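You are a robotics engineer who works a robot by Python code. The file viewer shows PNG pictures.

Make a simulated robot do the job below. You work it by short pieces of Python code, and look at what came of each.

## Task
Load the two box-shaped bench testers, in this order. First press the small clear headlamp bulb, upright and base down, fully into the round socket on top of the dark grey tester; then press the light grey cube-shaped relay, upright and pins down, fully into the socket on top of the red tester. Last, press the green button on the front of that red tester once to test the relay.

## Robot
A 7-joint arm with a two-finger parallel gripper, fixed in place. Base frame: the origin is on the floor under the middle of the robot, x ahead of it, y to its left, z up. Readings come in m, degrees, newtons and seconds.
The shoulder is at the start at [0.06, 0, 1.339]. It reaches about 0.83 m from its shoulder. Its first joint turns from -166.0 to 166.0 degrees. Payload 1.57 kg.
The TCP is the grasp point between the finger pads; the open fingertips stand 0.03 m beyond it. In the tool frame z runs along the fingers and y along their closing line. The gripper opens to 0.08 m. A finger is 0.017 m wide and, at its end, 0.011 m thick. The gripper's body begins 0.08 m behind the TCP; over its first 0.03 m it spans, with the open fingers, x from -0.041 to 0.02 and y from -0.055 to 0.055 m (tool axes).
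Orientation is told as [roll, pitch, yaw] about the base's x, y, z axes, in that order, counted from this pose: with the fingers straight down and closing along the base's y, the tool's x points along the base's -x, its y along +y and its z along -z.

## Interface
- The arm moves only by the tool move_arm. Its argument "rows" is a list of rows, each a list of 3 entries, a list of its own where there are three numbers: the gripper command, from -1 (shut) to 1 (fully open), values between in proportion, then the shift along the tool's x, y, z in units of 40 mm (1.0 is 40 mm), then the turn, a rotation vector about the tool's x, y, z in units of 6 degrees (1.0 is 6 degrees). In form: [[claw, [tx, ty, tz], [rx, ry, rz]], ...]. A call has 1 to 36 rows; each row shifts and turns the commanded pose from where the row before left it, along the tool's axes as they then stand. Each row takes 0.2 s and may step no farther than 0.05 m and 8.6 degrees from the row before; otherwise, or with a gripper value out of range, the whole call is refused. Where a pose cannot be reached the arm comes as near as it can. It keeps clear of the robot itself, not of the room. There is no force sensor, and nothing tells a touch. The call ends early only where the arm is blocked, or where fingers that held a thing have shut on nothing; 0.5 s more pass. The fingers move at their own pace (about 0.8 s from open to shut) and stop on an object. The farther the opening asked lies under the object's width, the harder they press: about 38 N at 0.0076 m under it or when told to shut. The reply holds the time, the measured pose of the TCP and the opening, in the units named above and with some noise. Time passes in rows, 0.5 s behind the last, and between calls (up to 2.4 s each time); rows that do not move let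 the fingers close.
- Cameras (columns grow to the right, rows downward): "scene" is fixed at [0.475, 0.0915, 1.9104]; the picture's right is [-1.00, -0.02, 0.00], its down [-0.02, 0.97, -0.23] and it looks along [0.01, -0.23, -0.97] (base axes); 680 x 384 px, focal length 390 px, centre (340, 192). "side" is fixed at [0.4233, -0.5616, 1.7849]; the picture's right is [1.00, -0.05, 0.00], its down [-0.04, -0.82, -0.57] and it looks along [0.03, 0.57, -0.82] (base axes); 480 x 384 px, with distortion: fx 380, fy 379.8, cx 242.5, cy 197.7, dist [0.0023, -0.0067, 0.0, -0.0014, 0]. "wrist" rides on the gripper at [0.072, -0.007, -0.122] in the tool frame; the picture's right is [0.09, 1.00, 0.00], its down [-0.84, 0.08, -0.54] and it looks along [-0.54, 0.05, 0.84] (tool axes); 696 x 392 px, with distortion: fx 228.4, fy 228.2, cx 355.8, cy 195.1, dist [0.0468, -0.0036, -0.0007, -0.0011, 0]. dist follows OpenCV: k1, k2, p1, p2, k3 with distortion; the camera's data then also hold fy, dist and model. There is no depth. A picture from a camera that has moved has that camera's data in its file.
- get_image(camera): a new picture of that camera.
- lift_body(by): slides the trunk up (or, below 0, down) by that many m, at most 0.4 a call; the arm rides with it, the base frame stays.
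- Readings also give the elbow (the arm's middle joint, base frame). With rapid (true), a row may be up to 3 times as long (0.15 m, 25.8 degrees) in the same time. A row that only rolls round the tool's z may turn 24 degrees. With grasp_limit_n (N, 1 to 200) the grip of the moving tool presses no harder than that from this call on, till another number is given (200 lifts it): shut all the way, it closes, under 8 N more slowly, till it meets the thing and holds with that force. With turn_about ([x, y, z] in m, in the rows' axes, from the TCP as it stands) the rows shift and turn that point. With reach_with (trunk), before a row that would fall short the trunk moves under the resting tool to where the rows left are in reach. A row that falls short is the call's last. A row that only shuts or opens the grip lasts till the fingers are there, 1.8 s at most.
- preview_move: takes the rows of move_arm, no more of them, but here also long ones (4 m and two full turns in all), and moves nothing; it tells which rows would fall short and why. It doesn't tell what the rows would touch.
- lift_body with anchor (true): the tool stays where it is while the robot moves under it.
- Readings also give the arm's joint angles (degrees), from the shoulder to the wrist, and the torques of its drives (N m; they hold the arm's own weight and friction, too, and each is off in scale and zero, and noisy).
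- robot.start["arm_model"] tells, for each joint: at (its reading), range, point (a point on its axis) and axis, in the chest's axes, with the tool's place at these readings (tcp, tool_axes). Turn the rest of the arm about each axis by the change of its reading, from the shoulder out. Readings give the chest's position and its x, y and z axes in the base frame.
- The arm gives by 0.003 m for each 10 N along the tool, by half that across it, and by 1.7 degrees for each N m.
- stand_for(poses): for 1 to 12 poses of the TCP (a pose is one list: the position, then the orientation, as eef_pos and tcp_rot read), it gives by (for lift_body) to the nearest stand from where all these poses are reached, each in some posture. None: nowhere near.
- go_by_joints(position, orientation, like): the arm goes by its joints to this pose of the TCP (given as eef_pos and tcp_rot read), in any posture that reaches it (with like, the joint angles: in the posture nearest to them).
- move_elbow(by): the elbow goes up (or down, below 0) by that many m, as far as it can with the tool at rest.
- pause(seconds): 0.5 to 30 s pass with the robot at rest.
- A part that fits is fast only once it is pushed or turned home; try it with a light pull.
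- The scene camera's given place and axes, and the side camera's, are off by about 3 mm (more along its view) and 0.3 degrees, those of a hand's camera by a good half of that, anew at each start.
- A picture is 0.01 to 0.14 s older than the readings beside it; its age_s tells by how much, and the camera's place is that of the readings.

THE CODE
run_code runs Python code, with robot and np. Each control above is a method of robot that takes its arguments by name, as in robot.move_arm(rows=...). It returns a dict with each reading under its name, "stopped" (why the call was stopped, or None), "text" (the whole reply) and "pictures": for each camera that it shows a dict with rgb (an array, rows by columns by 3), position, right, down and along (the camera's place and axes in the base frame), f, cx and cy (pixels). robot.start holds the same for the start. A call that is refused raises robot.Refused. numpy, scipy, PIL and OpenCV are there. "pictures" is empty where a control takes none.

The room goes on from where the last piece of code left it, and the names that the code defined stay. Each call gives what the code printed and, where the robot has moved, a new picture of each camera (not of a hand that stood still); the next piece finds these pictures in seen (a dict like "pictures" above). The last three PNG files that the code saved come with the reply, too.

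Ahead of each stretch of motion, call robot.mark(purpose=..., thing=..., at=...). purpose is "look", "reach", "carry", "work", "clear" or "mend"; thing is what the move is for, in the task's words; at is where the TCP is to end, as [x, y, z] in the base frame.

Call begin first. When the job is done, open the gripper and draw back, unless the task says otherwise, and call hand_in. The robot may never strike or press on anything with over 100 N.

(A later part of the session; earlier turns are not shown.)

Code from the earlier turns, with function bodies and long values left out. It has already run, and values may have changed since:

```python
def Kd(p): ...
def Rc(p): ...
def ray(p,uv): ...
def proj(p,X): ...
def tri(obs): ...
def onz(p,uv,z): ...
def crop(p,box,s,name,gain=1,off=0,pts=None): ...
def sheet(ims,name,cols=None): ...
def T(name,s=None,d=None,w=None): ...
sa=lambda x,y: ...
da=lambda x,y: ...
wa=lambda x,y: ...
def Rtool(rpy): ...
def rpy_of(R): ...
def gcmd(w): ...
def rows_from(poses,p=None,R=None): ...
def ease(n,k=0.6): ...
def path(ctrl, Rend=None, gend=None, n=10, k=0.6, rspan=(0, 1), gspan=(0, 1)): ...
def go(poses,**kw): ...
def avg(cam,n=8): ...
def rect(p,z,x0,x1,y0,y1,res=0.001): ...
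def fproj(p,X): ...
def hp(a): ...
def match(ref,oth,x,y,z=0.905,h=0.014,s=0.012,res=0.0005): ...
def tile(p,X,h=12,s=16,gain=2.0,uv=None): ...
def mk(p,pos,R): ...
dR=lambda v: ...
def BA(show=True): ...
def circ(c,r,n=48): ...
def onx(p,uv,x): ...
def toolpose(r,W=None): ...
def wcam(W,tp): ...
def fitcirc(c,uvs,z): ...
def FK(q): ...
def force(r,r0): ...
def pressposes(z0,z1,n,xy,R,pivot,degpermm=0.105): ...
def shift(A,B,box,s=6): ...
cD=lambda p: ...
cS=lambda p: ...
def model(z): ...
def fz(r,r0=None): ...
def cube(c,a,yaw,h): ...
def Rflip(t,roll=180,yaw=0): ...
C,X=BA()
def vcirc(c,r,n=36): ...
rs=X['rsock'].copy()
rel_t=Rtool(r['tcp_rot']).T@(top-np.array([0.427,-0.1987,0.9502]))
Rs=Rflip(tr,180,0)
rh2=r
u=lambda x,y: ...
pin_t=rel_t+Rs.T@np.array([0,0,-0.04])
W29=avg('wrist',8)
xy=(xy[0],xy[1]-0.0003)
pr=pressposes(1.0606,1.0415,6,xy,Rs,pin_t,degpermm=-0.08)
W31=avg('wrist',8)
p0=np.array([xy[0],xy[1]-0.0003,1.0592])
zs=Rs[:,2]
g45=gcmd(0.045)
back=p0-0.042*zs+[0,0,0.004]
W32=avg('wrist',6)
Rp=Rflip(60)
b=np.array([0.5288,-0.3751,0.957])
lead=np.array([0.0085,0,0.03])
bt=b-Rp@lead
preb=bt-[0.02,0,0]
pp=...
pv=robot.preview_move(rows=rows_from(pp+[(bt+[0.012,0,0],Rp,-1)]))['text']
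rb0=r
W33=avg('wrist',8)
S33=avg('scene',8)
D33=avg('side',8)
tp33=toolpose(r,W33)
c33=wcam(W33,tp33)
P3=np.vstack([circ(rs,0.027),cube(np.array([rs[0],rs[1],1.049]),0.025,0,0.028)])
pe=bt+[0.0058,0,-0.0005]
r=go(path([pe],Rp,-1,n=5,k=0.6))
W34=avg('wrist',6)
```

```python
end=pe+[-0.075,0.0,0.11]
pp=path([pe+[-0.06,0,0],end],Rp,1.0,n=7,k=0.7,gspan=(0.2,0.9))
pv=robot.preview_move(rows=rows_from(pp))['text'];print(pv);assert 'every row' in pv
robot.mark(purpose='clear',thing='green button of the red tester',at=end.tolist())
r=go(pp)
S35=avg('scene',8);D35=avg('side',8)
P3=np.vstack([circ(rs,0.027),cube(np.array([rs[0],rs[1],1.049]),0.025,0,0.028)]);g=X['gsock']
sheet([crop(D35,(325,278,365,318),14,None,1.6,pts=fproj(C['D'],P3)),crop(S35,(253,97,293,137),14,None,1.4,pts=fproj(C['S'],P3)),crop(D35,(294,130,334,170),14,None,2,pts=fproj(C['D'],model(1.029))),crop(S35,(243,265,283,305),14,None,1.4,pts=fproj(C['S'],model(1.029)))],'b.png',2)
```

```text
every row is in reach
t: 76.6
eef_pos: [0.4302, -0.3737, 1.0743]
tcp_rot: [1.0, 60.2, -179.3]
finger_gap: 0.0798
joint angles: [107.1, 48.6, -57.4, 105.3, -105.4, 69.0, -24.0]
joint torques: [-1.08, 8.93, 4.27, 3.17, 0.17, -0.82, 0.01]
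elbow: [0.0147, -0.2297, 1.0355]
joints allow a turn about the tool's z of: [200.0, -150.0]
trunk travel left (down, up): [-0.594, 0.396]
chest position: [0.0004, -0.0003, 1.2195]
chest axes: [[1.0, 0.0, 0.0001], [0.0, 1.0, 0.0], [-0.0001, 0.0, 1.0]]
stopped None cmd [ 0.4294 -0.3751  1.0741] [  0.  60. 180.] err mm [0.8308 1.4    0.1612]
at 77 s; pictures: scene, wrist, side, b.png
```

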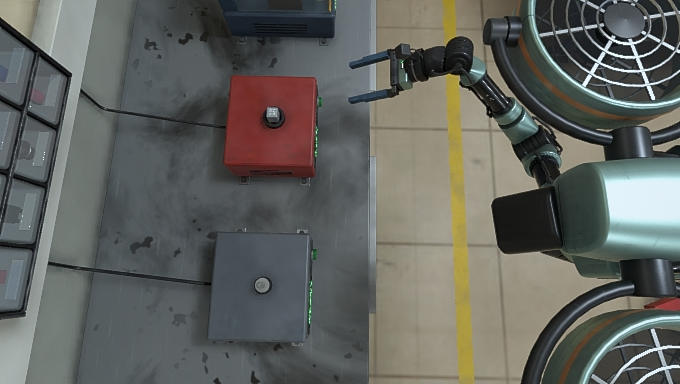

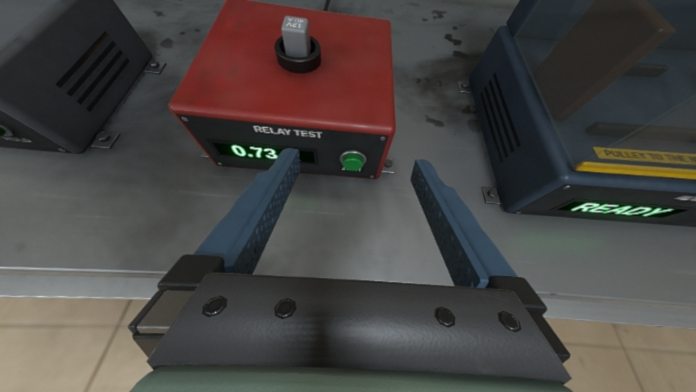

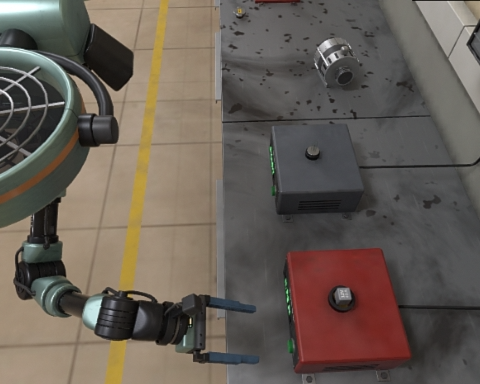

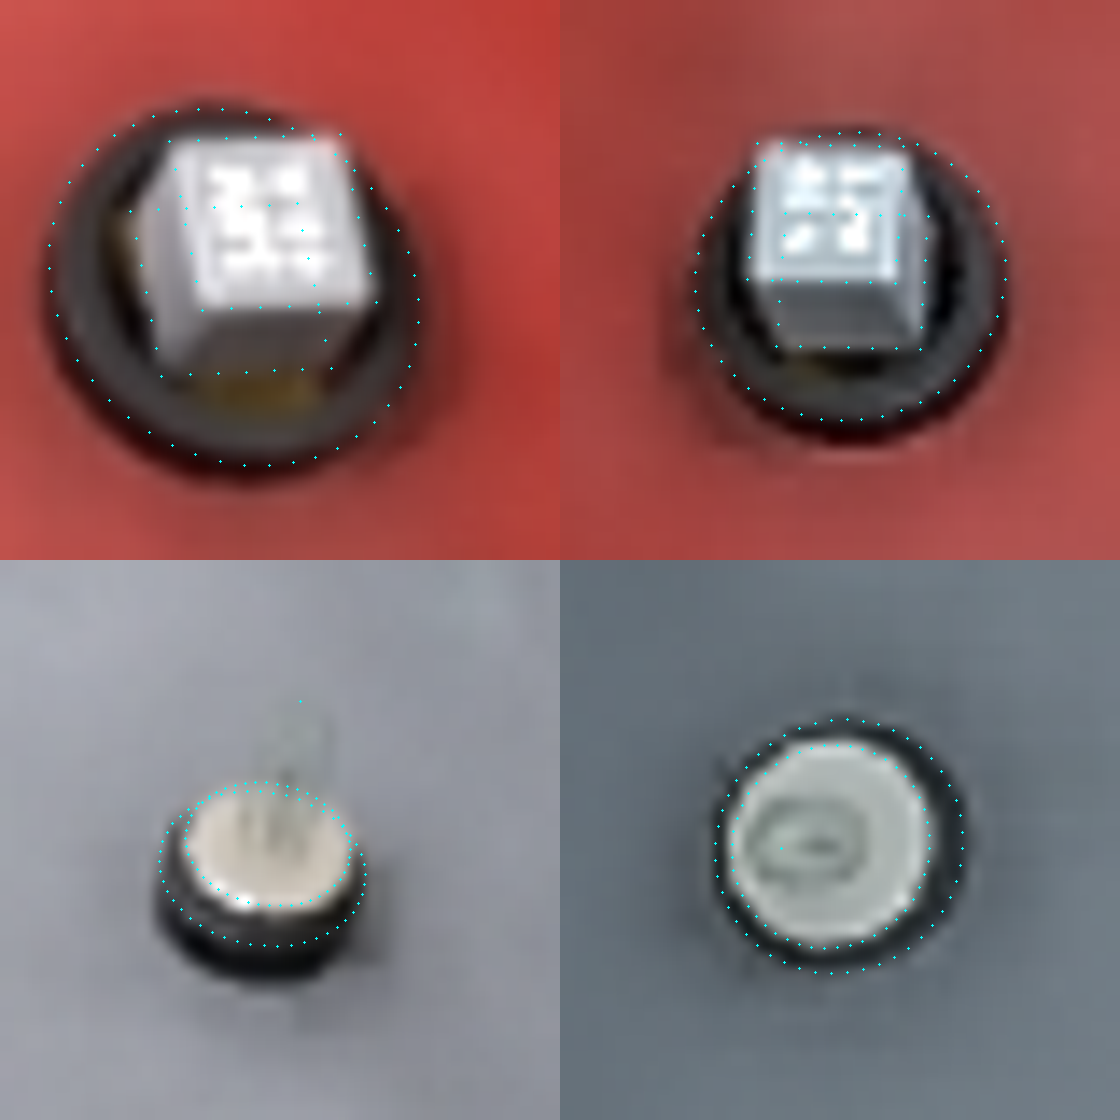

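```python
ims=[]
for i in range(2):
    robot.pause(seconds=2.0)
    W=avg('wrist',4);ims.append(crop(W,(190,110,400,190),5,None,1.2))
sheet(ims,'a.png',1)
```

```text
at 81 s; pictures: scene, wrist, side, a.png
```

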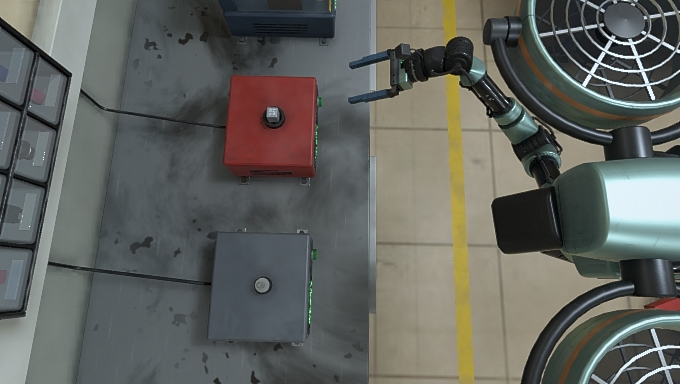

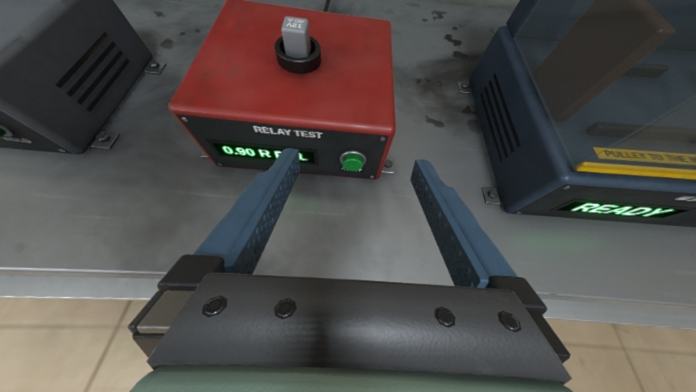

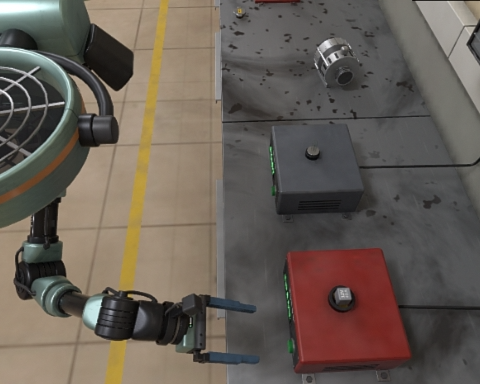

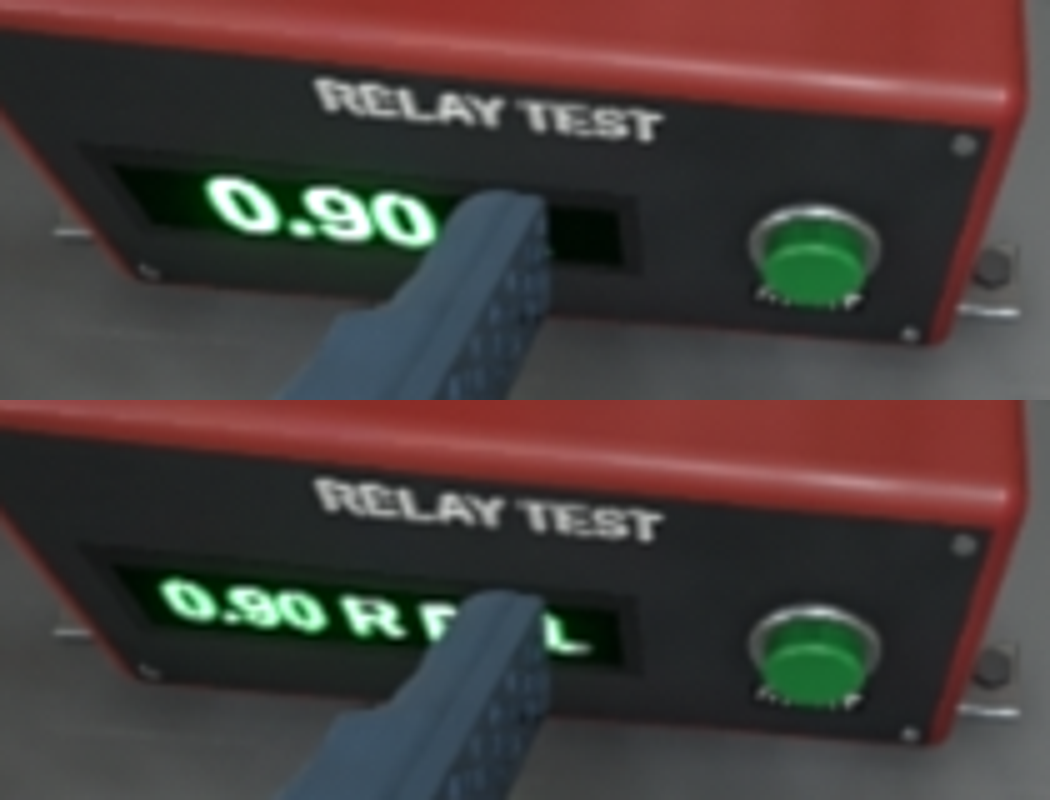

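Request:
hand_in()

```text
Handed in.
```

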